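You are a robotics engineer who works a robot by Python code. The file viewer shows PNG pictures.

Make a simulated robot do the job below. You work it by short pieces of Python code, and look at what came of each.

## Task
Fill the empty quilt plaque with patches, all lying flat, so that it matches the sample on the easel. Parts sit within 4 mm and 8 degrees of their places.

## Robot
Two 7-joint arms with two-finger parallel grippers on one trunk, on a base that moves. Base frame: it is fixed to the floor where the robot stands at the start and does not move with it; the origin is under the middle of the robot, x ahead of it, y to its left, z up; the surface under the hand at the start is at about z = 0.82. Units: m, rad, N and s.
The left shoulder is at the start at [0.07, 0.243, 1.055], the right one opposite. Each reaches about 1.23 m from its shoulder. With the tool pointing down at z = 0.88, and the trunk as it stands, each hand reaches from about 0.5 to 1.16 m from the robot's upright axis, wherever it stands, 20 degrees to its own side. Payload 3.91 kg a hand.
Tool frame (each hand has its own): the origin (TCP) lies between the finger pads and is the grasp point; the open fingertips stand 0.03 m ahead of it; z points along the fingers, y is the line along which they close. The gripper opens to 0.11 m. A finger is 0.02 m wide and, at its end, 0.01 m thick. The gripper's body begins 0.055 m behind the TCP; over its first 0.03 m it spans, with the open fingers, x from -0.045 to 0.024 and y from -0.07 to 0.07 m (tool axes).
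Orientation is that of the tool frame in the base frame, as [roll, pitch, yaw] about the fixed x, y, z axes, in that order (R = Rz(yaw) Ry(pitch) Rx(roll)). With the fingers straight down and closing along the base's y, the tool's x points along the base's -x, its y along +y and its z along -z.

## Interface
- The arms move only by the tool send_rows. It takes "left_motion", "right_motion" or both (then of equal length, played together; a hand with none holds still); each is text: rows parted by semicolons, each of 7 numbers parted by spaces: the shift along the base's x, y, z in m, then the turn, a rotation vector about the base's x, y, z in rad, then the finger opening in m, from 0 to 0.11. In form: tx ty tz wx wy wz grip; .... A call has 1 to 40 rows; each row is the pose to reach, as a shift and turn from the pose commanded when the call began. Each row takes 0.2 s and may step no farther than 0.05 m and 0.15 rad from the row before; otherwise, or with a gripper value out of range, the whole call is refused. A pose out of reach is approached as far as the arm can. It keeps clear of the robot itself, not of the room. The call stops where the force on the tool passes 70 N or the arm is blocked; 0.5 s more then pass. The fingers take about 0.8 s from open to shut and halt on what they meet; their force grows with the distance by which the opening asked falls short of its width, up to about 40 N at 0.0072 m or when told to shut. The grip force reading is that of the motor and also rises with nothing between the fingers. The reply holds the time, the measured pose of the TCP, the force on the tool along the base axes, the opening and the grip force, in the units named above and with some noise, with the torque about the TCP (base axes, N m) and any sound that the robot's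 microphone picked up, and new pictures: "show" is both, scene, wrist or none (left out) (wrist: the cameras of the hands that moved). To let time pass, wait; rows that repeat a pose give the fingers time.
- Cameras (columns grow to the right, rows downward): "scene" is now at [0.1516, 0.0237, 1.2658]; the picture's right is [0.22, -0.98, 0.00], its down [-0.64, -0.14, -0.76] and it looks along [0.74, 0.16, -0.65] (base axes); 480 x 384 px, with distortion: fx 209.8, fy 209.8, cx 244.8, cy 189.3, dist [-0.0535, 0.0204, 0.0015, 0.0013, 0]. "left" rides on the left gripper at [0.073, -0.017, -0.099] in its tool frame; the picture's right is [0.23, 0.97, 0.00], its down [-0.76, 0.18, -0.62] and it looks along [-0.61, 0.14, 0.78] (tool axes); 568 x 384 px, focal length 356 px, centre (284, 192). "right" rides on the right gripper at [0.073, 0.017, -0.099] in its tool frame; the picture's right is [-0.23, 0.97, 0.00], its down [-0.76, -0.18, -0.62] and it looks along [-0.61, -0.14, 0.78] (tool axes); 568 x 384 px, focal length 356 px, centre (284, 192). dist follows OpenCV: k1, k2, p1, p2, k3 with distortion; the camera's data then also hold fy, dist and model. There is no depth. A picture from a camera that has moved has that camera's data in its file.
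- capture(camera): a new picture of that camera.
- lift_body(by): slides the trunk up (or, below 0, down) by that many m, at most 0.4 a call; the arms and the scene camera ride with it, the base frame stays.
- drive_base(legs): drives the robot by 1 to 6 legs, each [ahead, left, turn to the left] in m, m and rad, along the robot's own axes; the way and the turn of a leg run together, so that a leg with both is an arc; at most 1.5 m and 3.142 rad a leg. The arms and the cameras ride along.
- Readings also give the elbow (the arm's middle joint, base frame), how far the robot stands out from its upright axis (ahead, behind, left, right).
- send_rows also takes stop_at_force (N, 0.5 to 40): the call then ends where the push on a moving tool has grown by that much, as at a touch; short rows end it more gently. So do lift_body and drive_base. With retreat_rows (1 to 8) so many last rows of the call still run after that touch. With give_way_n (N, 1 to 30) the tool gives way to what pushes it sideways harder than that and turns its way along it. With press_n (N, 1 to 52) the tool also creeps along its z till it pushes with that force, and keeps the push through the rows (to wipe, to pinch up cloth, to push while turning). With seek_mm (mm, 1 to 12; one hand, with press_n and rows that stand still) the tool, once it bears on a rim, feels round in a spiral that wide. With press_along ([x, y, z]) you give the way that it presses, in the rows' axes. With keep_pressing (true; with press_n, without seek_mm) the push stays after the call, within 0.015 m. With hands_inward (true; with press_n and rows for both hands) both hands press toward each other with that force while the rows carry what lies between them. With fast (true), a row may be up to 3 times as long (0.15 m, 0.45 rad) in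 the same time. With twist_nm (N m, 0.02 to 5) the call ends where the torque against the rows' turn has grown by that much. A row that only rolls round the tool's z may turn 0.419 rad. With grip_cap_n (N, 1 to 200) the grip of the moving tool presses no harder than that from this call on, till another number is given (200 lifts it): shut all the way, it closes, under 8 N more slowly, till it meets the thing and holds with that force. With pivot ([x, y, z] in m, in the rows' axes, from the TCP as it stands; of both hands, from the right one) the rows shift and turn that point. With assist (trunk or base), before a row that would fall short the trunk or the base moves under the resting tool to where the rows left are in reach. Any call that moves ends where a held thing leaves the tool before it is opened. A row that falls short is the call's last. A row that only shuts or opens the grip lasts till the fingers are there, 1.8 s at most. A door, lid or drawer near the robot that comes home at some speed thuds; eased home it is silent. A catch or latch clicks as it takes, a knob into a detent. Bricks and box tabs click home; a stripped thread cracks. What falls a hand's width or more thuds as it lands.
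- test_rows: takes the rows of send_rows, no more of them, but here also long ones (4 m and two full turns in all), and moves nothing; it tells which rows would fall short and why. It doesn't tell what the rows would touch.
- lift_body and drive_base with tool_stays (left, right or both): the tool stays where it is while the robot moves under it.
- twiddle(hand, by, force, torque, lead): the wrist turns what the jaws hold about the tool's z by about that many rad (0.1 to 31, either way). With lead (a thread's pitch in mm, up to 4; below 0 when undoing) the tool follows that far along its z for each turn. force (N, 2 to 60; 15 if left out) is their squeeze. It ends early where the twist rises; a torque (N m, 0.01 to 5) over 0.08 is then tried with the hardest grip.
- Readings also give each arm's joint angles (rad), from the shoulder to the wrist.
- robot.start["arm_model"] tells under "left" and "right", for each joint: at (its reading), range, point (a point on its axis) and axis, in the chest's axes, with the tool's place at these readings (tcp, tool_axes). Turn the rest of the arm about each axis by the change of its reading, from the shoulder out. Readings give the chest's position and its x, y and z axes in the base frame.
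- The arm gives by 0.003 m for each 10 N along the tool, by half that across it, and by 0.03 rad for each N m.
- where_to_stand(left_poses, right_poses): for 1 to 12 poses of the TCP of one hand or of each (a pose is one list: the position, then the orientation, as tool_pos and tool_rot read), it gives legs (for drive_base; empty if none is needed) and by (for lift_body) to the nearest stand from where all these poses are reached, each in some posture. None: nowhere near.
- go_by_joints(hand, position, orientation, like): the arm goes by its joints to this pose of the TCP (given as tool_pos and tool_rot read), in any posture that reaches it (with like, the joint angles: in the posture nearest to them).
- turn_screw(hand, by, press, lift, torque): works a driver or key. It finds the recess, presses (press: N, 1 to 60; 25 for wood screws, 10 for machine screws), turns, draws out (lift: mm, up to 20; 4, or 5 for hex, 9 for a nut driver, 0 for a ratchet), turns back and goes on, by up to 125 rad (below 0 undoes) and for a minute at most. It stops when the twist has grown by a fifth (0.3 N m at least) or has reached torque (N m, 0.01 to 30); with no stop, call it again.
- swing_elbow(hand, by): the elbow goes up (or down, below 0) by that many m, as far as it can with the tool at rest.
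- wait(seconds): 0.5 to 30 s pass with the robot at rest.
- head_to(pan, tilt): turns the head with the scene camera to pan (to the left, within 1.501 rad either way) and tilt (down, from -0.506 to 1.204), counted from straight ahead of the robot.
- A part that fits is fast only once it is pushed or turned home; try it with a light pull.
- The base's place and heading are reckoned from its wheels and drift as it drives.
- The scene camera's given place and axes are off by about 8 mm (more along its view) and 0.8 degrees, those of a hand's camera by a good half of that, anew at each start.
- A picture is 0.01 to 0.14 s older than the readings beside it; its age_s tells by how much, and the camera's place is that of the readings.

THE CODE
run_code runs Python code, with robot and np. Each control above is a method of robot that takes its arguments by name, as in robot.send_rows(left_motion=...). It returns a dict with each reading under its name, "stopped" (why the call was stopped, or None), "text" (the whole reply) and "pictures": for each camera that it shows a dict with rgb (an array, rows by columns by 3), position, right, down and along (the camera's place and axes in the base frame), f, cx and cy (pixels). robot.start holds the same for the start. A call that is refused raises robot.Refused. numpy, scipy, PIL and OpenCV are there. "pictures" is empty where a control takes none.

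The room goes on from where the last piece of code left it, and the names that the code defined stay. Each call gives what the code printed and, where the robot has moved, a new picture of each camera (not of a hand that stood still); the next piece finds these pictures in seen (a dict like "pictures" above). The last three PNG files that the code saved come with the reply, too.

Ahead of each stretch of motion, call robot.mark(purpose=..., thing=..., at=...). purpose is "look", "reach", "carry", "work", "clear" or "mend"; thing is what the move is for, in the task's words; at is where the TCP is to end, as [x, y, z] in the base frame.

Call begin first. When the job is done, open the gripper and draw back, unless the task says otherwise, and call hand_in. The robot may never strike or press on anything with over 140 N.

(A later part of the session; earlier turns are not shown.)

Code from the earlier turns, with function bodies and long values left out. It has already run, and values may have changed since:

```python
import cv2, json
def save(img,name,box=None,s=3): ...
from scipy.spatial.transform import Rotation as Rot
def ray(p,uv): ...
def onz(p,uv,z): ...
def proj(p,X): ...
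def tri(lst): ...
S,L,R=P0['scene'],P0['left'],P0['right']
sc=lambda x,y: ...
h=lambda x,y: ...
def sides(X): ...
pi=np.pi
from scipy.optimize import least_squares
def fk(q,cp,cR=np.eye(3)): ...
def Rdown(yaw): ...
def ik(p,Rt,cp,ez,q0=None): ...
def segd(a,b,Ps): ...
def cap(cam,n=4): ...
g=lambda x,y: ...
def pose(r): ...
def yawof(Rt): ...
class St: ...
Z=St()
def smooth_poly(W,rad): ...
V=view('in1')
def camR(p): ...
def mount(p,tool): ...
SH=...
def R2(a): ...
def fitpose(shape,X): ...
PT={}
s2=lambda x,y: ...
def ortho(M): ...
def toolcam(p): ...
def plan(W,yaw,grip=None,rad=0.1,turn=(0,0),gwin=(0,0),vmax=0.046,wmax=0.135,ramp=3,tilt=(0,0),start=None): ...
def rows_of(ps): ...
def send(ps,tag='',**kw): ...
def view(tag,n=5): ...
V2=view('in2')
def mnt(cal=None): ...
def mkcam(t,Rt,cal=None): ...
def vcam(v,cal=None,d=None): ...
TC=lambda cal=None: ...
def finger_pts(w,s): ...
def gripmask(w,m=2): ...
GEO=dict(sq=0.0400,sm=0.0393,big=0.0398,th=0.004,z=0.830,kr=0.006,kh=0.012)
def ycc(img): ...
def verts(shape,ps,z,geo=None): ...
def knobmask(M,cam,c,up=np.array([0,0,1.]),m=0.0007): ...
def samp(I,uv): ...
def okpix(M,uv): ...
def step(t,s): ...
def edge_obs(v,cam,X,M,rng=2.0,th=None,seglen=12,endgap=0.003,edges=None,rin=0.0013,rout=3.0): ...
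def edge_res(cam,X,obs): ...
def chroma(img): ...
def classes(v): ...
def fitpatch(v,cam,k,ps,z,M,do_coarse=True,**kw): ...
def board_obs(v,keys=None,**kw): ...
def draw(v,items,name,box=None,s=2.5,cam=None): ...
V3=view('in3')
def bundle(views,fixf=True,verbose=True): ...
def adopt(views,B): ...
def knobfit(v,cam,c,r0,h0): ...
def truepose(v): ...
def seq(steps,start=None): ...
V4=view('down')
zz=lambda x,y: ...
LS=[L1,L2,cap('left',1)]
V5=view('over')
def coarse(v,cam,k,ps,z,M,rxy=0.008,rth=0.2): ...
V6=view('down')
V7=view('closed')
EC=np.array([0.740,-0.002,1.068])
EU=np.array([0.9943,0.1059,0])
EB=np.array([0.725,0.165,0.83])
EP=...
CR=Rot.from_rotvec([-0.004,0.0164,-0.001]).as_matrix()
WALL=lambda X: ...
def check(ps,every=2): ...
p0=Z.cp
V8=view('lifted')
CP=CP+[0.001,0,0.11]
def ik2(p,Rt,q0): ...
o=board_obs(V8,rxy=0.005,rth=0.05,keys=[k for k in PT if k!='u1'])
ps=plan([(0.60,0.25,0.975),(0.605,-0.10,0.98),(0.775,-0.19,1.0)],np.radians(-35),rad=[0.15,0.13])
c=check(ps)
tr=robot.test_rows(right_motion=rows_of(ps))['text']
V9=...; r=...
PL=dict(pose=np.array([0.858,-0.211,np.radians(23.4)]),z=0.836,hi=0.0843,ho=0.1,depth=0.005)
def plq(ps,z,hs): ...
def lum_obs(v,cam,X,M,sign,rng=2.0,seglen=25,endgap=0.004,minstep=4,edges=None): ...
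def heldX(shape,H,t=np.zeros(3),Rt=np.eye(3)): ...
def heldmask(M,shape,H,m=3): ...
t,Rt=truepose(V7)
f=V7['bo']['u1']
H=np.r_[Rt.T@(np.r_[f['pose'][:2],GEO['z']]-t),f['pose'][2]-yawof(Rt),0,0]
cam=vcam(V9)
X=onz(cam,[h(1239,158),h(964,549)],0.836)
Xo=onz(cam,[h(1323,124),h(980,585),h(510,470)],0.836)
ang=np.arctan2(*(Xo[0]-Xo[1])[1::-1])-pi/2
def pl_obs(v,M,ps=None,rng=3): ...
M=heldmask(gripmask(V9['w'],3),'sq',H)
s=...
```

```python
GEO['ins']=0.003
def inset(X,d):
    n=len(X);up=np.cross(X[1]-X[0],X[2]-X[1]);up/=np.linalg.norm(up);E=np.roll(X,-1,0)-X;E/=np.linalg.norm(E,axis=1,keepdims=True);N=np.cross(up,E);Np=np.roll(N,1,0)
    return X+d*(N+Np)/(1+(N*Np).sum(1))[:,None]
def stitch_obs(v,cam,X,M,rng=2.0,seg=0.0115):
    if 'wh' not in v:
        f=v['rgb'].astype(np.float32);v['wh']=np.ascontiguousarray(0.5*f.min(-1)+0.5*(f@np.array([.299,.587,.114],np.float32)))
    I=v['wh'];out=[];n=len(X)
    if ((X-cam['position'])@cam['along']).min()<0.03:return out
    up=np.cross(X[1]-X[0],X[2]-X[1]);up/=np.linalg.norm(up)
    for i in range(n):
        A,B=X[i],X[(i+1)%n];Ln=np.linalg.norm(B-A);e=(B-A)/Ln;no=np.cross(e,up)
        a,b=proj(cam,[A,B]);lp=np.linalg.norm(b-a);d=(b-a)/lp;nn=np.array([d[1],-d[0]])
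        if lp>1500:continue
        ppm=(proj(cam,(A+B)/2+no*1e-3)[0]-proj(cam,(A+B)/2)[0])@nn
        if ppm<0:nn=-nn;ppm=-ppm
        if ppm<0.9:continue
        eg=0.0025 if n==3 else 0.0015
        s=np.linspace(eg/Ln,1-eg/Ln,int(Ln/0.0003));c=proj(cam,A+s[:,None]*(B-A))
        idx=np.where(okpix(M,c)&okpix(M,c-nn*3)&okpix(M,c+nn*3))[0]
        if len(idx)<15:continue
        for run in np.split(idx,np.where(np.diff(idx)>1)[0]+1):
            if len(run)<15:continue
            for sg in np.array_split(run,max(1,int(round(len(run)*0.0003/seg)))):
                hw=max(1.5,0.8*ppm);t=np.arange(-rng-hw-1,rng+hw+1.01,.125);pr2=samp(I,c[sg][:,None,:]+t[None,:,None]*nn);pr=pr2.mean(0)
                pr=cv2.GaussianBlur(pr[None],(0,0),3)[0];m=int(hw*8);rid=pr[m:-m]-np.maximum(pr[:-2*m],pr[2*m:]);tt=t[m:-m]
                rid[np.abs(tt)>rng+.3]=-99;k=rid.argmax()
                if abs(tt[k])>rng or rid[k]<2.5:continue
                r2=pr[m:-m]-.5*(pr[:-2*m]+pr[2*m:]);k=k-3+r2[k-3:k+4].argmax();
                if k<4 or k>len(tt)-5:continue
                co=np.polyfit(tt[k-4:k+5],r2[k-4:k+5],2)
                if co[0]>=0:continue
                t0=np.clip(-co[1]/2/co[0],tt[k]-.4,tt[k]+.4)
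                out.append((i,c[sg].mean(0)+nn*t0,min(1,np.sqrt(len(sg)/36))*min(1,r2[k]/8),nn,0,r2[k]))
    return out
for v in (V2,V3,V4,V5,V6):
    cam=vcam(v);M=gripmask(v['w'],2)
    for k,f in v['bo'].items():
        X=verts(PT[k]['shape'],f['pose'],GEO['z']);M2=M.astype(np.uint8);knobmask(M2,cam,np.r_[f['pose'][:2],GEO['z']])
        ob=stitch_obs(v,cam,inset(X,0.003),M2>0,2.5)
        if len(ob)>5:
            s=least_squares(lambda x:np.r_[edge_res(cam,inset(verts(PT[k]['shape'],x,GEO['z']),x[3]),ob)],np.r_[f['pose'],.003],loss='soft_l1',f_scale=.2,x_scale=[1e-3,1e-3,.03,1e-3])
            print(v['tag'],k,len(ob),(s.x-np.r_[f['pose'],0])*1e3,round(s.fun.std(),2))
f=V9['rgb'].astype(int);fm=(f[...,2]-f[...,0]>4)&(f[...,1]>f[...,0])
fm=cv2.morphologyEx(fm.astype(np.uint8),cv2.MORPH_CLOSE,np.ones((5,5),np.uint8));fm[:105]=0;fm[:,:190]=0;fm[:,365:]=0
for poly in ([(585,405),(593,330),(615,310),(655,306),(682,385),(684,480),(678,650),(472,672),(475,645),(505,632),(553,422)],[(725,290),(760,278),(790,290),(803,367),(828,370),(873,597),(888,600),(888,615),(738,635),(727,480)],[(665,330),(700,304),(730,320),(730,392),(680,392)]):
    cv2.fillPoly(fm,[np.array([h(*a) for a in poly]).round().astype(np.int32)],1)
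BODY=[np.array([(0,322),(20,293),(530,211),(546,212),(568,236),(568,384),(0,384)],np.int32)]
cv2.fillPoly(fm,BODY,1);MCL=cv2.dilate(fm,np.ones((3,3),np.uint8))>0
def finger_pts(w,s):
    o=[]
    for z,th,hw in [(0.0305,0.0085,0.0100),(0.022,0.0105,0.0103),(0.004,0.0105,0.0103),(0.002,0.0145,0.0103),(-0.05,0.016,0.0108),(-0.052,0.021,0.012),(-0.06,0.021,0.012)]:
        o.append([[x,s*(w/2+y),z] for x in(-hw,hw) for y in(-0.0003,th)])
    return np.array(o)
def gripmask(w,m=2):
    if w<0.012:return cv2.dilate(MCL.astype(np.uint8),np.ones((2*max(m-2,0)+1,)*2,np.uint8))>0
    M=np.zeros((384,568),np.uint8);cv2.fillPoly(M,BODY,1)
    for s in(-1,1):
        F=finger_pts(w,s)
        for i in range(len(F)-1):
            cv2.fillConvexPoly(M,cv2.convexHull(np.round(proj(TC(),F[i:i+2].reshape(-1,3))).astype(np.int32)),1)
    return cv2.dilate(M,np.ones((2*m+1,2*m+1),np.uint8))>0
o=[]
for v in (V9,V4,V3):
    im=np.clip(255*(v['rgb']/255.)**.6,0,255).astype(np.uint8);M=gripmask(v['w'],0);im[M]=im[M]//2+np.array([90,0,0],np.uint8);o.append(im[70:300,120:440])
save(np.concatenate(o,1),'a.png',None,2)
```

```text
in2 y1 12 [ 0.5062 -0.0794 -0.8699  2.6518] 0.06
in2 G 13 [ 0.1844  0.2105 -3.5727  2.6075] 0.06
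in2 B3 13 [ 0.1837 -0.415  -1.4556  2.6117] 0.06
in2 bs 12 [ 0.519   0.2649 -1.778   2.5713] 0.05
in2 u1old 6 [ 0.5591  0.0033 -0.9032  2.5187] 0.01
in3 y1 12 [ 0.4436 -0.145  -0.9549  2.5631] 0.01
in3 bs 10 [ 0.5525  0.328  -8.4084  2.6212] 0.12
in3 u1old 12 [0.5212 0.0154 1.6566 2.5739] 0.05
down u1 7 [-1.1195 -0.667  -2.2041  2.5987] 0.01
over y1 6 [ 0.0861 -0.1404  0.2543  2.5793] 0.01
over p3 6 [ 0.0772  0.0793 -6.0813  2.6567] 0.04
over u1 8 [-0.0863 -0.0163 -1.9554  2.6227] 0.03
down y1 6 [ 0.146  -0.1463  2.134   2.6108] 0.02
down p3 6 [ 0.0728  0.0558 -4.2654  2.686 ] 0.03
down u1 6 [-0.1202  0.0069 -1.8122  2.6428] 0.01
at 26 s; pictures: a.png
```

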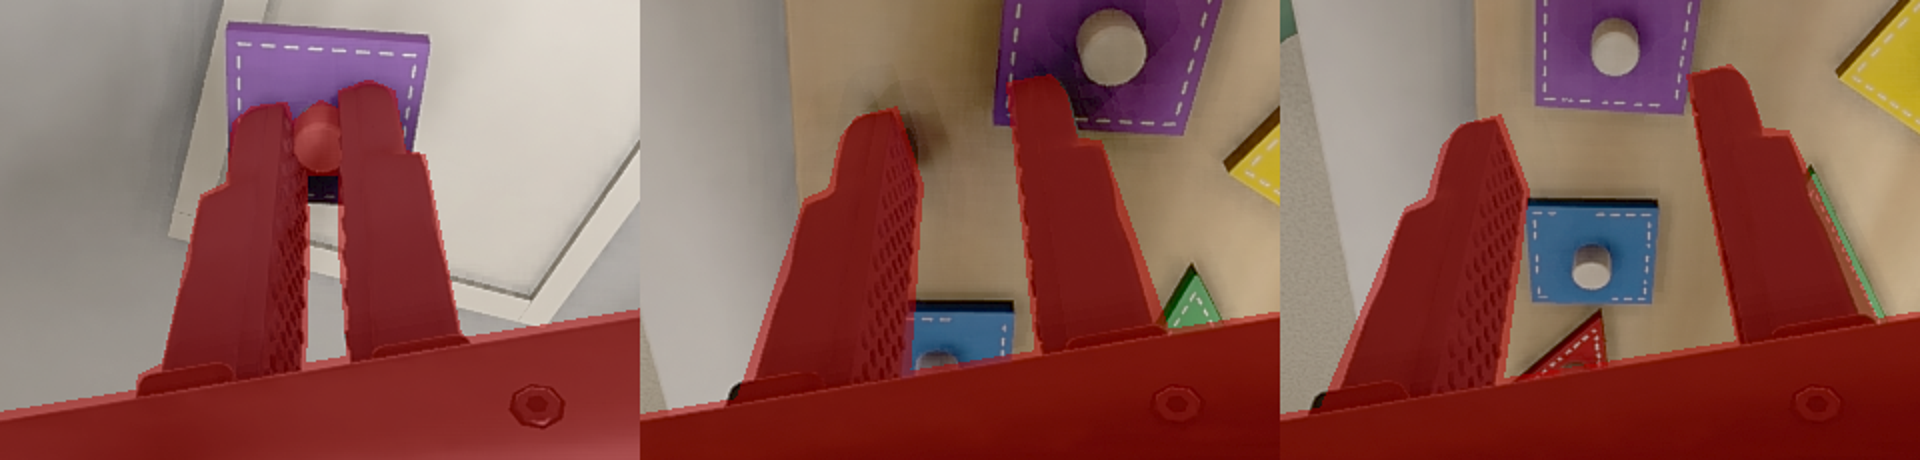

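```python
GEO['ins']=0.0026
def toW(q,ps=None):
    ps=PL['pose'] if ps is None else ps;return np.r_[R2(ps[2])@np.array(q[:2])+ps[:2],q[2]+ps[2]]
def toP(w,ps=None):
    ps=PL['pose'] if ps is None else ps;return np.r_[R2(-ps[2])@(np.array(w[:2])-ps[:2]),w[2]-ps[2]]
def tool_for(q,ztop,H,near):
    """tool position and yaw that put the held patch at plaque pose q with its top at ztop"""
    w=toW(q);yaw=w[2]-H[3];yaw=near+(yaw-near+pi)%(2*pi)-pi
    return np.r_[w[:2],ztop]-Rdown(yaw)@H[:3],yaw
a=PL['hi']-GEO['sq']/2-0.003
tp,yw=tool_for([-a,-a,0],0.850,H,-0.86);print(tp,yw)
ps=plan([tp+[0,0,0.04],tp],yw,rad=0.035,turn=(0,0.02),ramp=4);check(ps)
r=send(ps,'hover');V10=view('hover');save(V10['rgb'],'a.png',None,2.5)
```

```text
[ 0.8263 -0.2889  0.8847] -0.8600911914863665
  clear fore,upper,wrist,body,cam,wall,q4,q7 [0.182 0.456 0.157 0.142 0.111 0.226 0.821 0.945] end elbow [ 0.357 -0.362  1.232]
hover n=8 t=28.9 stop=None pos=[ 0.8269 -0.2916  0.8856] err_mm=[ 0.6 -2.7  0.9] F=[-0.4, -0.3, -0.8] w=0.0104 gf=19.2 q7=-2.032 elbow=[0.3908, -0.3624, 1.3308] []
  cam-tool [ 0.8278 -0.2912  0.8852] vs cmd mm [ 1.56 -2.24  0.54] rot [-0.004  -0.0023 -0.0007]
at 29 s; pictures: scene, right, a.png
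```

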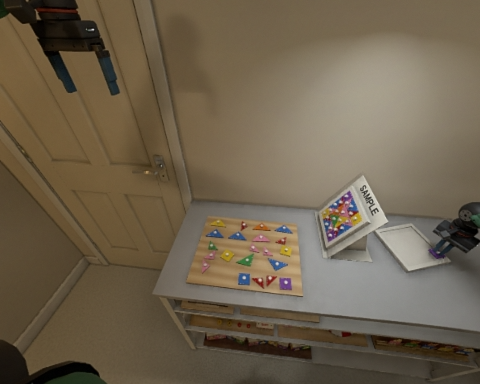

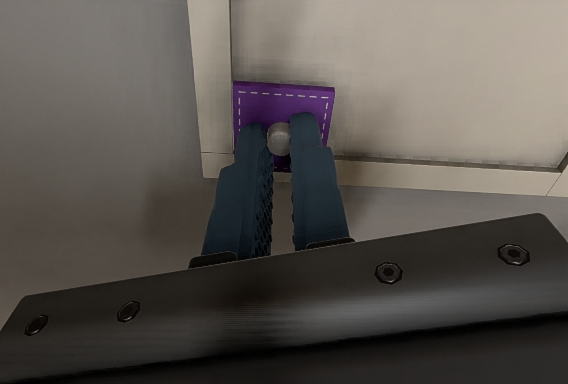

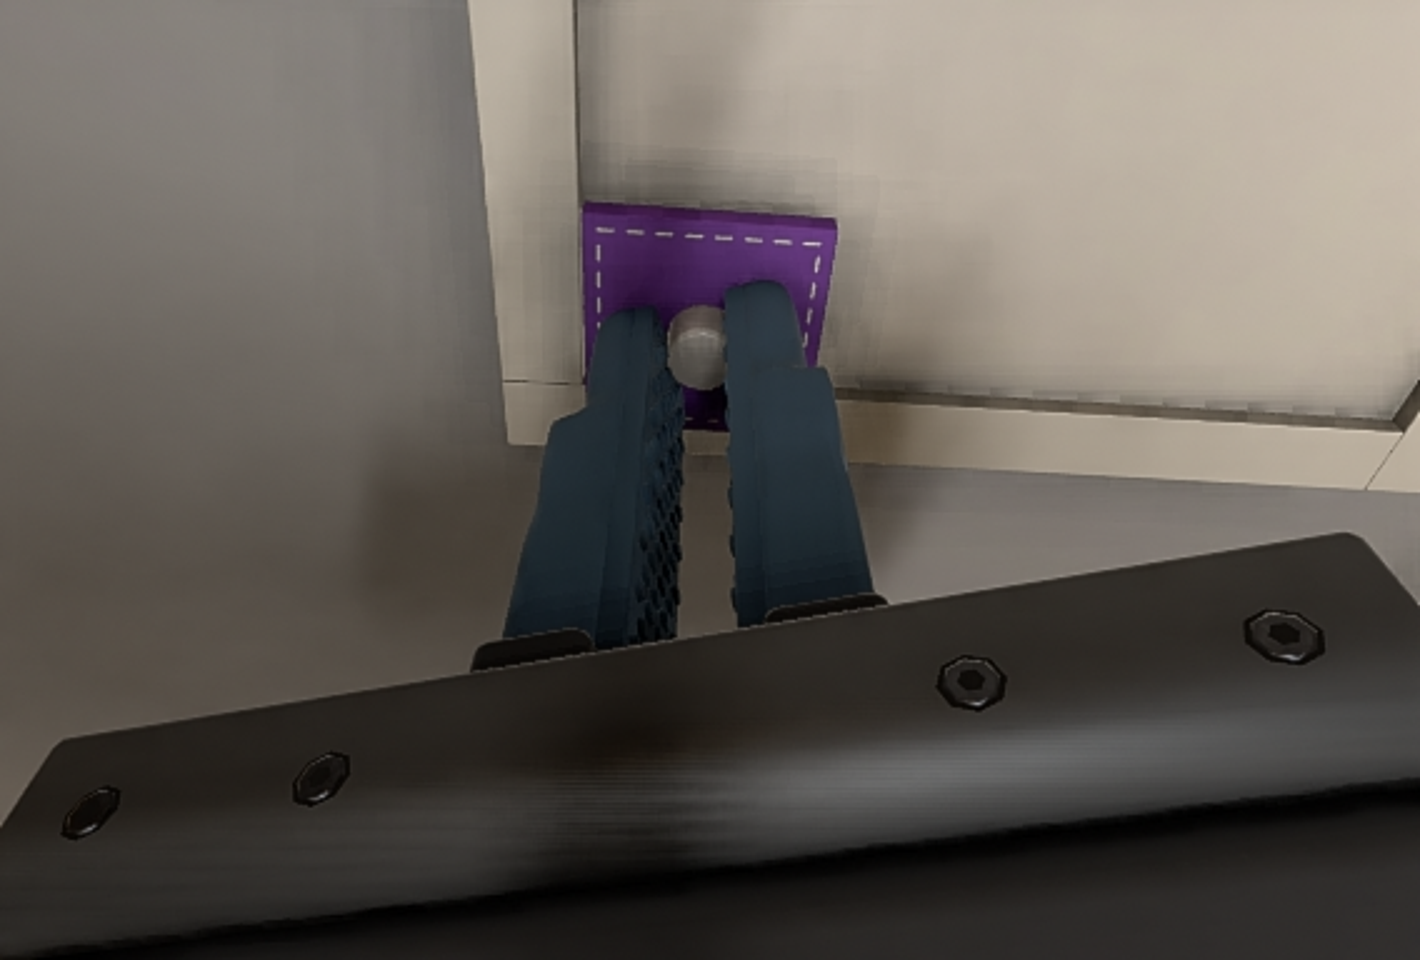

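```python
def fit_held(v,shape,H0,sz=0.0004,stilt=0.006,rng=3):
    cam=TC();M=gripmask(v['w'],2);H=H0.copy()
    up=np.diag([-1.,1,-1])  # view the tool frame with z up, so that the polygon runs counter-clockwise from above
    c2=dict(cam,**{k:up@cam[k] for k in('position','right','down','along')})
    for rg in(rng,1.5):
        X=heldX(shape,H)@up;so=stitch_obs(v,c2,inset(X,GEO['ins']),M,rg)
        def fn(x,eo=()):
            X=heldX(shape,x)@up
            return np.r_[edge_res(c2,inset(X,GEO['ins']),so)/.07,edge_res(c2,X,list(eo))/.25,(x-H0)/[.002,.002,sz,.05,stilt,stilt]]
        eo=[o for o in edge_obs(v,c2,X,M,rg) if o[4]<0.3]
        s=least_squares(fn,H,args=(eo,),loss='soft_l1',f_scale=1.5,x_scale=[1e-3,1e-3,1e-3,.03,.03,.03]);H=s.x
    v['H']=H;v['ho']=so+eo;v['hshape']=shape
    sd=np.sqrt(np.diag(np.linalg.inv(s.jac.T@s.jac)))
    return H,sd,len(so),len(eo),s.fun.std()
for v in (V7,V8,V9,V10):
    a=fit_held(v,'sq',H);print(v['tag'],a[0]*1e3,a[1]*1e3,a[2:])
H=V10['H']
for v in (V9,V10):v['M']=heldmask(gripmask(v['w'],2),'sq',H,2)
def pl_bundle(views,free=('z','hi','ho'),same=True):
    nv=len(views)
    def un(x):return dict(PL,z=x[0],hi=x[1],ho=x[2]),x[3:3+6*nv].reshape(-1,6),x[3+6*nv:].reshape(-1,3)
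    def fn(x):
        pl,D,PS=un(x);o=[]
        for j,(v,d) in enumerate(zip(views,D)):
            cam=vcam(v,d=d);ps=PS[0 if same else j]
            o+=[edge_res(cam,plq(ps,pl['z'],pl['hi']),v['po'][0])/.12,edge_res(cam,plq(ps,pl['z'],pl['ho']),v['po'][1])/.12,d/[6e-4,6e-4,5e-4,.002,.002,.002]]
        return np.concatenate(o)
    x0=np.r_[PL['z'],PL['hi'],PL['ho'],np.zeros(6*nv),np.tile(PL['pose'],1 if same else nv)]
    s=least_squares(fn,x0,loss='soft_l1',f_scale=1.5,x_scale=1e-3);sd=np.sqrt(np.diag(np.linalg.pinv(s.jac.T@s.jac)));pl,D,PS=un(s.x)
    print('z,hi,ho',s.x[:3]*1e3,sd[:3]*1e3,'pose',PS,'rms',s.fun.std(),'\n',D*1e3);return pl,D,PS
for it in range(2):
    for v in (V9,V10):pl_obs(v,v['M'],rng=5 if it==0 else 2)
    pl,D,PS=pl_bundle([V9,V10]);PL.update(pl,pose=PS[0]);V9['d'],V10['d']=D
cam=vcam(V10);X=plq(PL['pose'],PL['z'],PL['hi'])
s=np.linspace(.35,.9,80);dz=np.arange(-.003,.009,.0005);Q=(X[2]+s[:,None]*(X[3]-X[2]))[:,None]-dz[None,:,None]*[0,0,1]
print(np.c_[dz*1e3,samp(V10['ycc'][...,0].copy(),proj(cam,Q.reshape(-1,3)).reshape(80,-1,2)).mean(0).round()].T)
t,Rt=truepose(V10);Xh=heldX('sq',H,t,Rt);print([toP(np.r_[x[:2],0])[:2]*1e3 for x in Xh],Xh[:,2])
draw(V10,[(X,V10['po'][0],(255,0,0)),(plq(PL['pose'],PL['z'],PL['ho']),V10['po'][1],(255,0,0)),(Xh,V10['ho'],(255,255,255))],'a.png',(170,0,568,260),3.5)
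```

```text
closed [   0.0032   -0.1191   34.3187 1267.4593   -1.7962   -1.8208] [0.0743 0.032  0.1388 3.069  5.4934 3.2182] (6, 8, np.float64(0.8123008715250584))
lifted [  -0.1256   -0.2224   34.5458 1267.0523    0.0847   -4.5574] [0.0689 0.0294 0.1272 2.9766 5.3819 3.2623] (6, 8, np.float64(0.5480100099331385))
plaque [  -0.0865   -0.199    34.469  1267.2807    0.9384   -4.9696] [0.0675 0.0292 0.1248 2.992  5.4079 3.3626] (6, 8, np.float64(0.6211514188392889))
hover [  -0.0493   -0.1875   34.4388 1268.2108   -0.1792   -3.5708] [0.0664 0.029  0.1226 2.9757 5.3583 3.1216] (6, 8, np.float64(0.4509591913066038))
z,hi,ho [841.2374  83.6925  98.9937] [1.542  0.5522 0.6702] pose [[ 0.8569 -0.2068  0.4084]] rms 0.6384569352413244 
 [[ 1.0707 -0.0525  0.3394 -1.3008  0.7206  0.9164]
 [-1.0707  0.0525 -0.3394  0.3169  2.2334 -0.1435]]
z,hi,ho [841.5032  83.6084  98.8877] [1.5209 0.5467 0.6619] pose [[ 0.8568 -0.2067  0.4086]] rms 0.6860489820018654 
 [[ 1.1015 -0.0517  0.343  -1.4011  0.7702  1.033 ]
 [-1.1015  0.0517 -0.343   0.564   2.2788 -0.235 ]]
[[ -3.   -2.5  -2.   -1.5  -1.   -0.5   0.    0.5   1.    1.5   2.    2.5   3.    3.5   4.    4.5   5.    5.5   6.    6.5   7.    7.5   8.    8.5]
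 [152.  152.  152.  154.  163.  157.  123.   88.   79.   82.   83.   83.   79.   75.   80.   99.  115.  118.  116.  116.  117.  118.  122.  126. ]]
[array([-40.6133, -45.0814]), array([-81.9418, -45.0243]), array([-81.9988, -86.3519]), array([-40.6703, -86.409 ])] [0.8503 0.8503 0.8506 0.8506]
at 29 s; pictures: a.png
```

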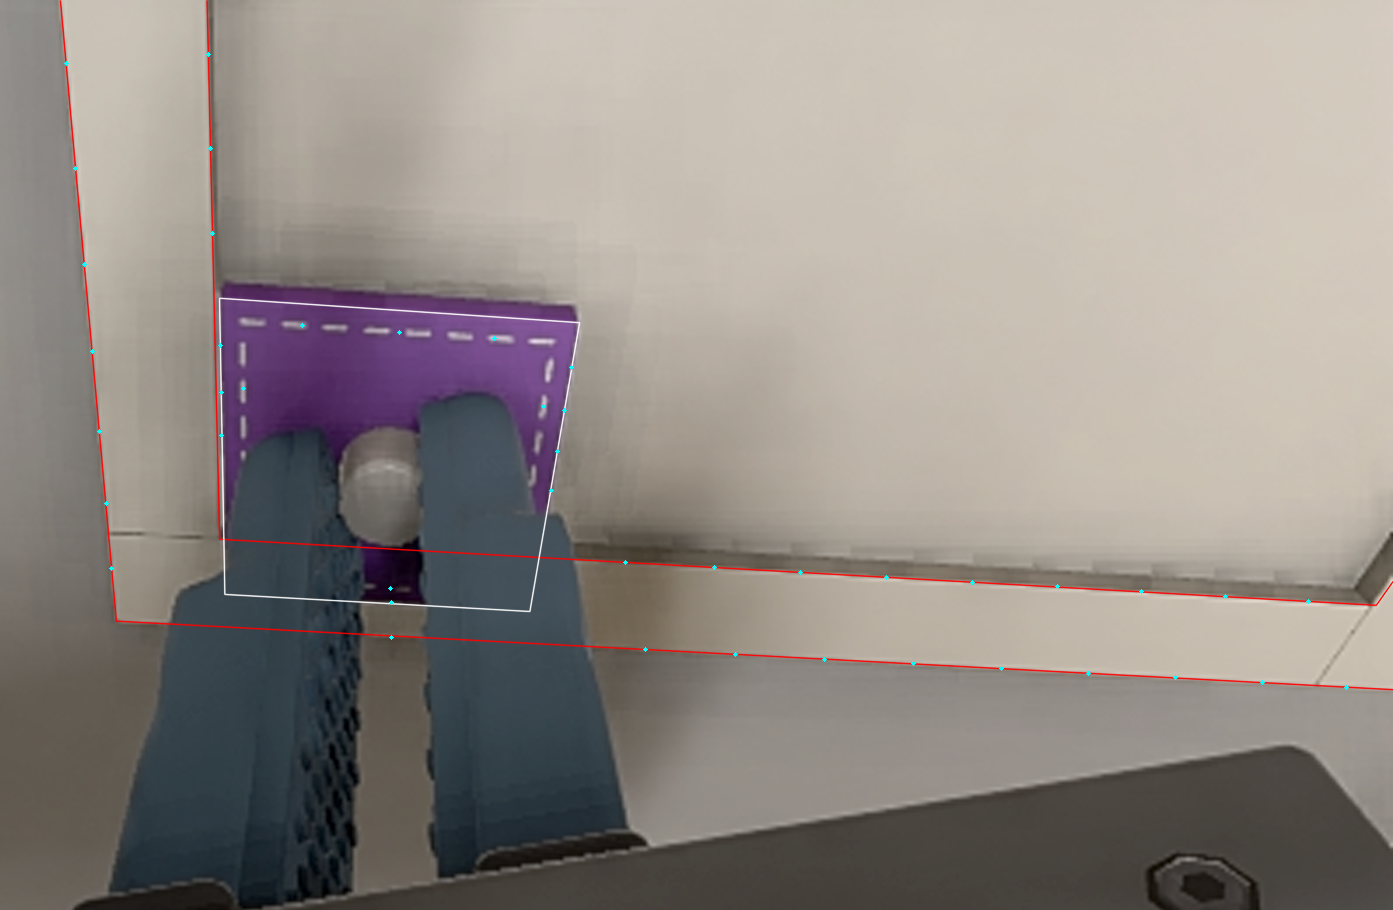

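```python
PL['depth']=0.0045
def held_in_plaque(v,ps=None):
    t,Rt=truepose(v);X=heldX(v['hshape'],v['H'],t,Rt);c=X.mean(0);Q=SH[v['hshape']];d=X[:,:2]-c[:2]
    a=np.arctan2((Q[:,0]*d[:,1]-Q[:,1]*d[:,0]).sum(),(Q*d).sum());q=toP(np.r_[c[:2],a],ps);return q,c[2],X
def wrap(a,per=2*pi):return (a+per/2)%per-per/2
q,zt,X=held_in_plaque(V10);a=PL['hi']-GEO['sq']/2-0.003
d=R2(PL['pose'][2])@(np.array([-a,-a])-q[:2]);dth=wrap(0-q[2],pi/2);print(q,zt,d,dth)
w=np.array([0.003,0.0,dth])
ps=seq([(np.r_[d*a_,-b*1e-3],w*a_,Z.grip) for a_,b in[(.7,.8),(1,2.2),(1,4.2),(1,6.2),(1,7.7),(1,9),(1,10.3),(1,11.6),(1,13),(1,14.3)]])
cp0=Z.cp.copy()
r=send(ps,'land',stop_at_force=2.5);print(r['text'][-400:])
V11=view('land');a=fit_held(V11,'sq',H);print(a[0]*1e3,a[2:]);V11['M']=V10['M']
for it in range(2):
    pl_obs(V11,V11['M'],rng=5 if it==0 else 2)
    pl,D,PS=pl_bundle([V9,V10,V11]);PL.update(pl,pose=PS[0]);V9['d'],V10['d'],V11['d']=D
q,zt,Xh=held_in_plaque(V11);print(q,zt,[toP(np.r_[x[:2],0])[:2]*1e3 for x in Xh])
draw(V11,[(plq(PL['pose'],PL['z'],PL['hi']),V11['po'][0],(255,0,0)),(plq(PL['pose'],PL['z'],PL['ho']),V11['po'][1],(255,0,0)),(Xh,V11['ho'],(255,255,255))],'a.png',(170,0,568,260),3.5)
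```

```text
[-0.0613 -0.0657 -0.0014] 0.8504680428851283 [-0.001   0.0058] 0.0013797212100752354
land n=10 t=31.3 stop=stopped in row 9 (right hand): the force on the tool changed by as much as was asked; the commanded pose now lies on the row's line, as far along as the tool got pos=[ 0.8238 -0.2854  0.8746] err_mm=[-1.4 -2.3  4.2] F=[-0.1, 0.0, -0.3] w=0.0104 gf=18.9 q7=-2.018 elbow=[0.3923, -0.3553, 1.3265] []
ot x, y, heading: [0.0608, 0.3583, -0.006]
stands out: [0.827, 0.27, 0.843, 0.801]
chest position: [0.0712, 0.3582, 1.3664]
chest axes: [[1.0, -0.0012, -0.0078], [0.0012, 1.0, 0.0004], [0.0078, -0.0004, 1.0]]
head pan, tilt: [0.22, 0.703]
stopped in row 9 (right hand): the force on the tool changed by as much as was asked; the commanded pose now lies on the row's line, as far along as the tool got
  cam-tool [ 0.8257 -0.2847  0.8741] vs cmd mm [ 0.5  -1.63  3.73] rot [-0.0074 -0.0015 -0.0025]
[  -0.0955   -0.1998   34.5623 1276.4148   -1.9254    5.9816] (6, 8, np.float64(0.42472847731124314))
z,hi,ho [841.1742  83.7671  99.0724] [1.2212 0.4906 0.5962] pose [[ 0.8573 -0.2071  0.4084]] rms 0.654605551124616 
 [[ 1.375  -0.2517  0.4801 -1.4439  0.6354  0.8233]
 [-0.7062 -0.312  -0.3718  0.5598  2.2013 -0.3812]
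 [-0.2024  0.6696 -0.0716  0.327   1.326   0.274 ]]
z,hi,ho [841.0593  83.8051  99.1172] [1.2163 0.4902 0.5957] pose [[ 0.8574 -0.2071  0.4085]] rms 1.4611420167235452 
 [[ 1.3642 -0.2561  0.4832 -1.4476  0.6345  0.9069]
 [-0.6781 -0.3459 -0.4097  0.5766  2.2135 -0.298 ]
 [-0.2156  0.7347 -0.0468  0.4865  1.0469  0.1128]]
[-0.06   -0.0582  0.0068] 0.8395366713269343 [array([-39.4423, -37.3569]), array([-80.7699, -37.6372]), array([-80.4897, -78.9646]), array([-39.1621, -78.6843])]
at 31 s; pictures: scene, right, a.png
```

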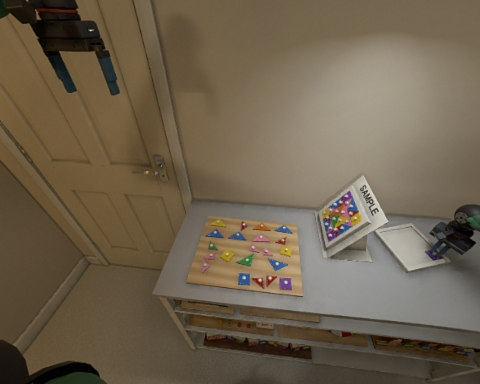

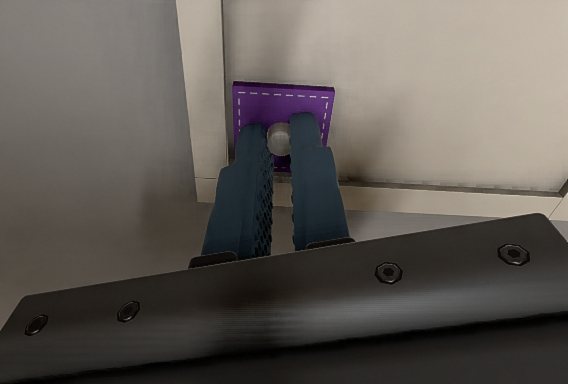

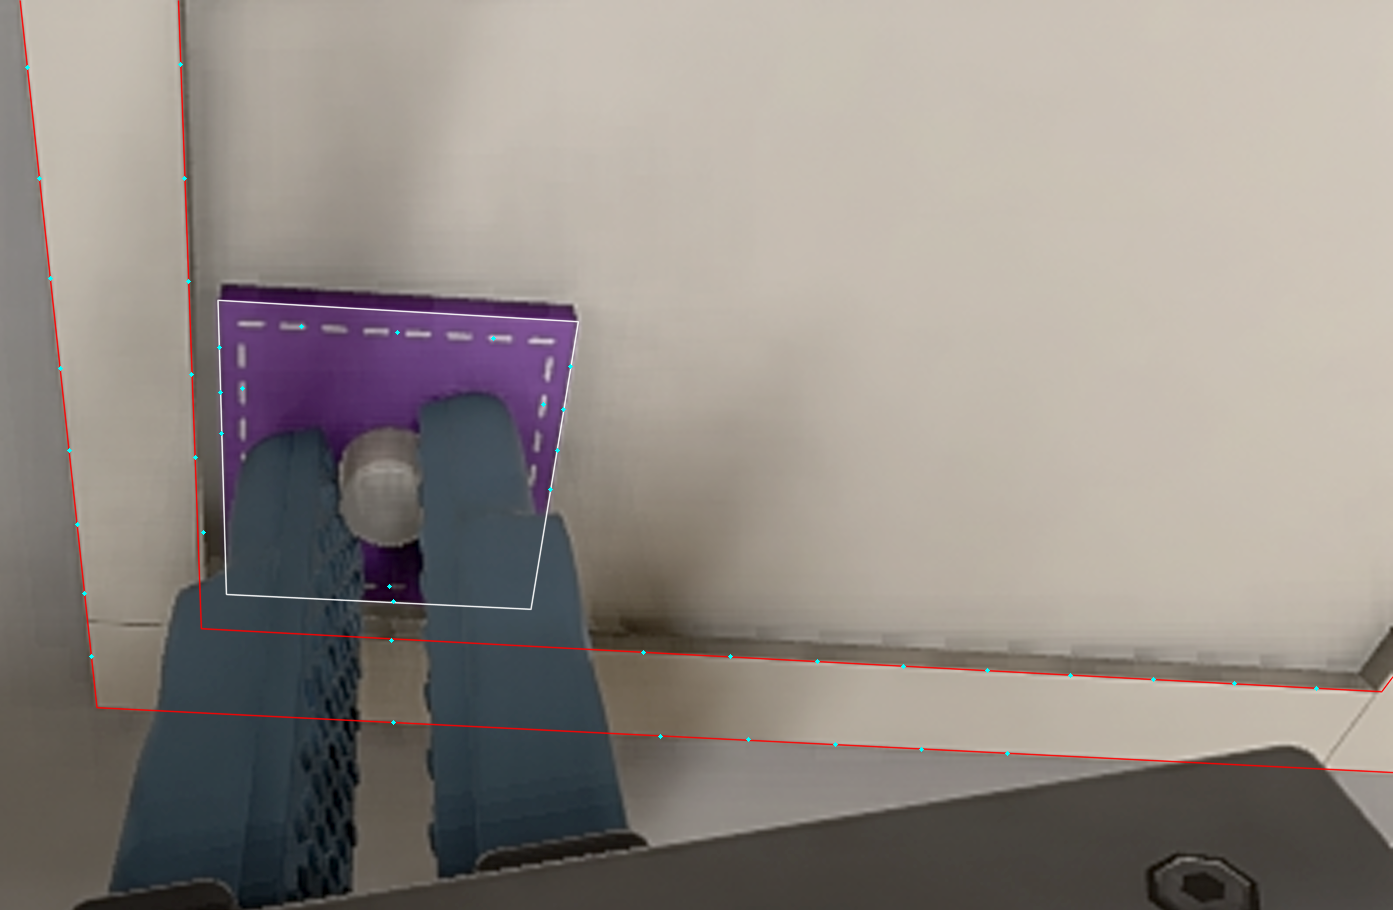

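```python
def pl_bundle(views,z0=0.8391,same=True):
    nv=len(views)
    def un(x):return dict(PL,z=x[0],hi=x[1],ho=x[2]),x[3:3+6*nv].reshape(-1,6),x[3+6*nv:].reshape(-1,3)
    def fn(x):
        pl,D,PS=un(x);o=[[(x[0]-z0)/2e-4]]
        for j,(v,d) in enumerate(zip(views,D)):
            cam=vcam(v,d=d);ps=PS[0 if same else j]
            o+=[edge_res(cam,plq(ps,pl['z'],pl['hi']),v['po'][0])/.12,edge_res(cam,plq(ps,pl['z'],pl['ho']),v['po'][1])/.12,d/[8e-4,8e-4,3e-4,.002,.002,.002]]
        return np.concatenate(o)
    x0=np.r_[PL['z'],PL['hi'],PL['ho'],np.zeros(6*nv),np.tile(PL['pose'],1 if same else nv)]
    s=least_squares(fn,x0,loss='soft_l1',f_scale=1.5,x_scale=1e-3);sd=np.sqrt(np.diag(np.linalg.pinv(s.jac.T@s.jac)));pl,D,PS=un(s.x)
    print('z,hi,ho',s.x[:3]*1e3,sd[:3]*1e3,'pose',PS,'rms',s.fun.std(),'\n',D*1e3);return pl,D,PS
pl,D,PS=pl_bundle([V9,V10,V11]);PL.update(pl,pose=PS[0]);V9['d'],V10['d'],V11['d']=D
H=V11['H']
q,zt,Xh=held_in_plaque(V11);print(q,zt)
a=PL['hi']-GEO['sq']/2;gap=np.array([-a,-a])-q[:2];print('gap',gap*1e3)
Z.cp=Z.cp+[0,0,0.0032]
d=R2(PL['pose'][2])@(gap-0.0008);w=np.array([0.003,0,-0.5*q[2]])
ps=seq([(np.r_[d*a_,0.0002],w*min(1,a_*1.5),Z.grip) for a_ in(.3,.55,.72,.86,1.0)])
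robot.mark(purpose="work",thing="purple square patch (slide into its corner)",at=(toolcam(V11)[0]+np.r_[d,0]).tolist())
r=send(ps,'slide',stop_at_force=2.5);print(r['right_torque'])
def pl_view(v,rng0=4):
    """plaque pose in this view, with the camera's small errors"""
    ps=PL['pose'].copy();v['d']=np.zeros(6)
    for rg in(rng0,1.5):
        pl_obs(v,v['M'],ps,rg);p0=ps.copy()
        def fn(x):
            cam=vcam(v,d=np.r_[0,0,x[3:6],0])
            return np.r_[edge_res(cam,plq(x,PL['z'],PL['hi']),v['po'][0])/.12,edge_res(cam,plq(x,PL['z'],PL['ho']),v['po'][1])/.12,x[3:]/[5e-4,.002,.002],(x[:3]-PL['pose'])/[.003,.003,.02]]
        s=least_squares(fn,np.r_[ps,0,0,0],loss='soft_l1',f_scale=1.5,x_scale=1e-3);ps=s.x[:3];v['d']=np.r_[0,0,s.x[3:],0]
    v['pp']=ps;print('  plaque',ps,'d',s.x[3:]*1e3,'rms',s.fun.std().round(2),len(s.fun));return ps
V12=view('slid');a_=fit_held(V12,'sq',H);print(a_[0]*1e3,a_[2:]);V12['M']=V10['M'];pp=pl_view(V12)
q,zt,Xh=held_in_plaque(V12,pp);print(q,zt,'gap',(np.array([-a,-a])-q[:2])*1e3)
draw(V12,[(plq(pp,PL['z'],PL['hi']),V12['po'][0],(255,0,0)),(plq(pp,PL['z'],PL['ho']),V12['po'][1],(255,0,0)),(Xh,V12['ho'],(255,255,255))],'a.png',(170,0,568,260),3.5)
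```

```text
z,hi,ho [839.1994  84.3786  99.8602] [0.2126 0.1816 0.2037] pose [[ 0.858  -0.2076  0.4083]] rms 1.4869309737848726 
 [[ 0.9903 -0.2525  0.501  -1.2021  0.4988  0.7987]
 [-0.6314 -0.4271 -0.4828  0.9955  2.2886 -0.4032]
 [-0.2081  0.7722 -0.249   0.6876  0.8406  0.0212]]
[-0.0603 -0.0574  0.0069] 0.8393343569957762
gap [-3.4166 -6.2783]
slide n=5 t=32.8 stop=stopped in row 5 (right hand): the force on the tool changed by as much as was asked; the commanded pose now lies on the row's line, as far along as the tool got pos=[ 0.8235 -0.2895  0.8734] err_mm=[-0.7  1.8 -0.4] F=[1.1, -0.1, 0.5] w=0.0104 gf=18.9 q7=-2.037 elbow=[0.3883, -0.3577, 1.323] []
[0.01, -0.03, -0.04]
  cam-tool [ 0.824  -0.2894  0.8738] vs cmd mm [-0.17  1.89  0.03] rot [-0.0016 -0.0008  0.0001]
[  -0.0182   -0.1877   34.5146 1268.5604   -2.3986    7.9161] (6, 8, np.float64(0.2865490553186136))
  plaque [ 0.8577 -0.2071  0.408 ] d [0.4103 0.7436 1.4064] rms 0.51 35
[-0.0637 -0.0621 -0.0015] 0.839731923698799 gap [-0.0611 -1.6281]
at 33 s; pictures: scene, right, a.png
```

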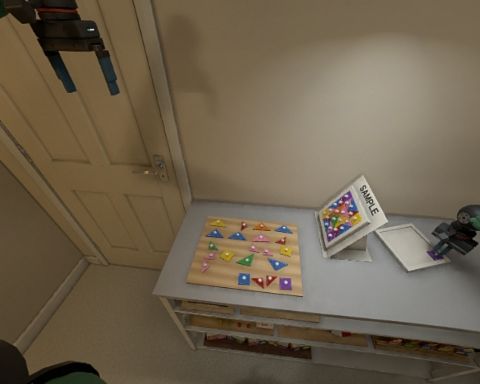

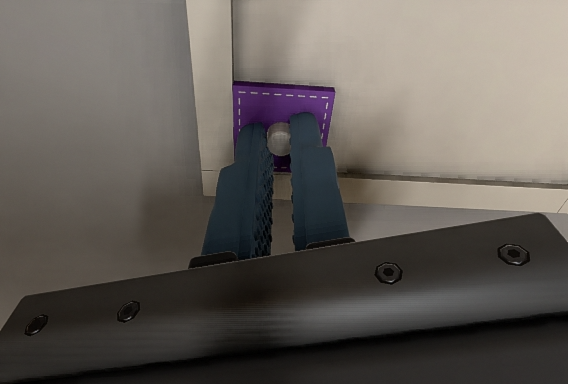

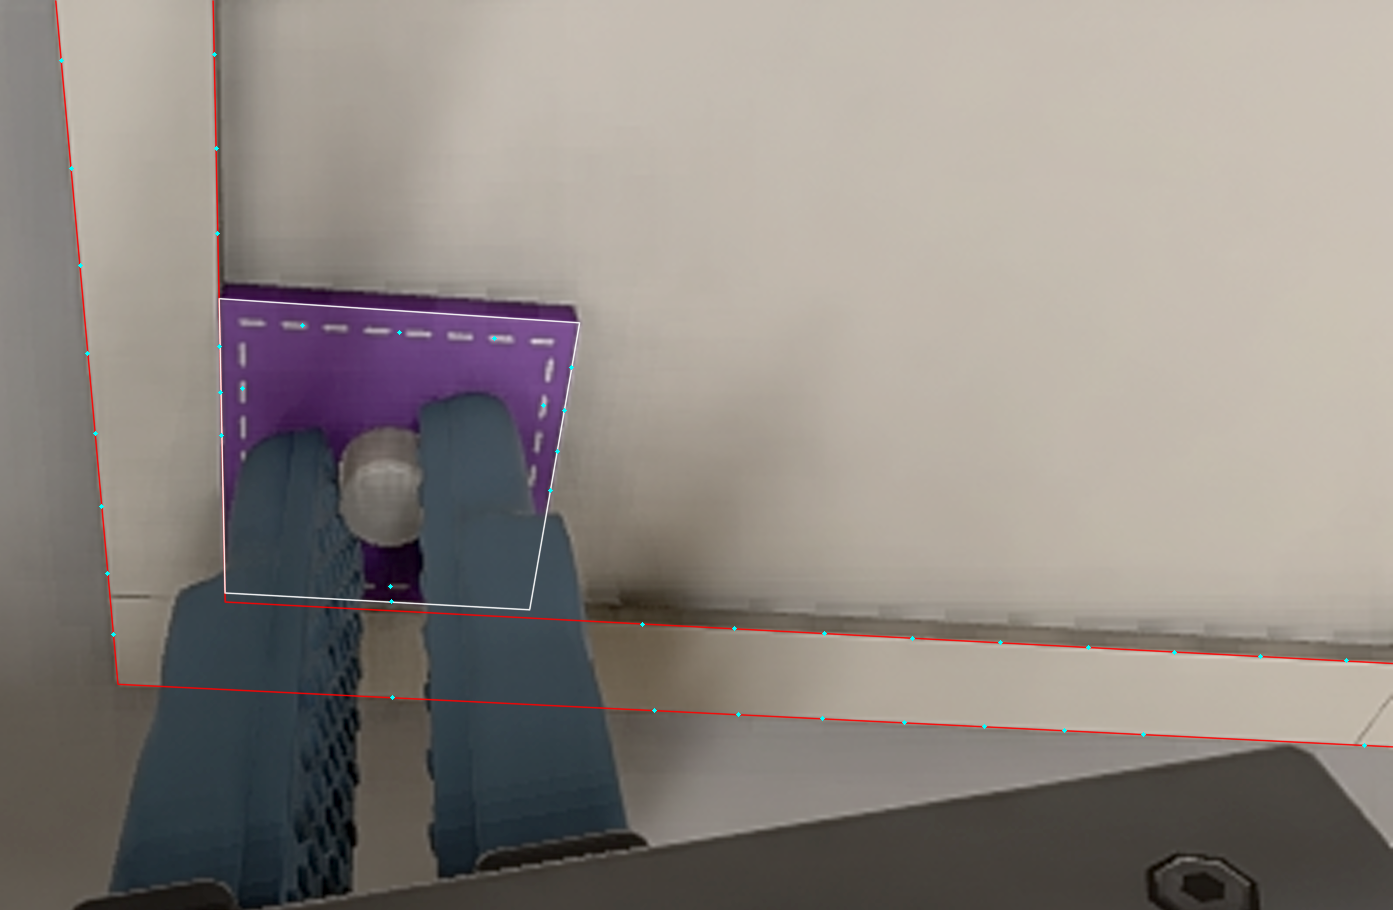

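```python
PL['pose']=pp
LS.append(cap('left',1));print(LS[-1]['position'],V8['position'],[ (v['tag'],v['age_s']) for v in Z.views])
d=R2(PL['pose'][2])@np.array([0.0002,-0.0020])
ps=seq([(np.r_[d*a_,0.0],np.zeros(3),Z.grip) for a_ in(.7,1.0)])
r=send(ps,'slide2')
V13=view('slid2');a_=fit_held(V13,'sq',H);V13['M']=V10['M'];pp=pl_view(V13)
q,zt,Xh=held_in_plaque(V13,pp);print(q,zt,'gap',(np.array([-a,-a])-q[:2])*1e3)
if np.abs(np.array([-a,-a])-q[:2]).max()<0.0008:
    robot.mark(purpose="clear",thing="purple square patch",at=(toolcam(V13)[0]+[0,0,.05]).tolist())
    r=send(seq([(np.zeros(3),np.zeros(3),0.019)]),'open')
    V14=view('opened');a_=fit_held(V14,'sq',V13['H']);print(a_[0]*1e3);V14['M']=heldmask(gripmask(V14['w'],2),'sq',V14['H']);pp=pl_view(V14)
    q,zt,Xh=held_in_plaque(V14,pp);print(q,zt,'gap',(np.array([-a,-a])-q[:2])*1e3)
    draw(V14,[(plq(pp,PL['z'],PL['hi']),V14['po'][0],(255,0,0)),(Xh,V14['ho'],(255,255,255))],'a.png',(170,0,568,260),3.5)
```

```text
[0.5666 0.8052 1.5662] [0.5831 0.6249 1.0747] [('in1', 0.118), ('in2', 0.119), ('in3', 0.115), ('down', 0.107), ('over', 0.107), ('down', 0.122), ('closed', 0.12), ('lifted', 0.122), ('plaque', 0.123), ('hover', 0.101), ('land', 0.129), ('slid', 0.1)]
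slide2 n=2 t=33.6 stop=None pos=[ 0.8247 -0.2923  0.8735] err_mm=[-0.5  0.7 -0.3] F=[-0.3, 1.3, 0.4] w=0.0104 gf=18.5 q7=-2.044 elbow=[0.3938, -0.3584, 1.3248] []
  cam-tool [ 0.8251 -0.2913  0.875 ] vs cmd mm [-0.06  1.68  1.19] rot [0.0007 0.0016 0.0004]
  plaque [ 0.8575 -0.2078  0.4068] d [-0.8554 -0.1481  0.938 ] rms 0.59 34
[-0.063  -0.0637  0.    ] 0.8397645849242453 gap [-0.6725 -0.0301]
open n=1 t=34.1 stop=None pos=[ 0.8244 -0.2928  0.8736] err_mm=[-0.8  0.2 -0.2] F=[-0.6, 0.0, 0.6] w=0.0193 gf=0.0 q7=-2.046 elbow=[0.3938, -0.3584, 1.3248] []
  cam-tool [ 0.8253 -0.2922  0.8748] vs cmd mm [0.13 0.83 0.96] rot [0.0017 0.0036 0.0018]
[   0.7115    0.0631   34.8704 1268.1194    0.8237   -3.2744]
  plaque [ 0.8573 -0.2079  0.409 ] d [-0.421  -0.0012  0.3112] rms 0.4 32
[-0.063  -0.0636 -0.0012] 0.8394837991476893 gap [-0.6849 -0.129 ]
at 34 s; pictures: scene, right, a.png
```

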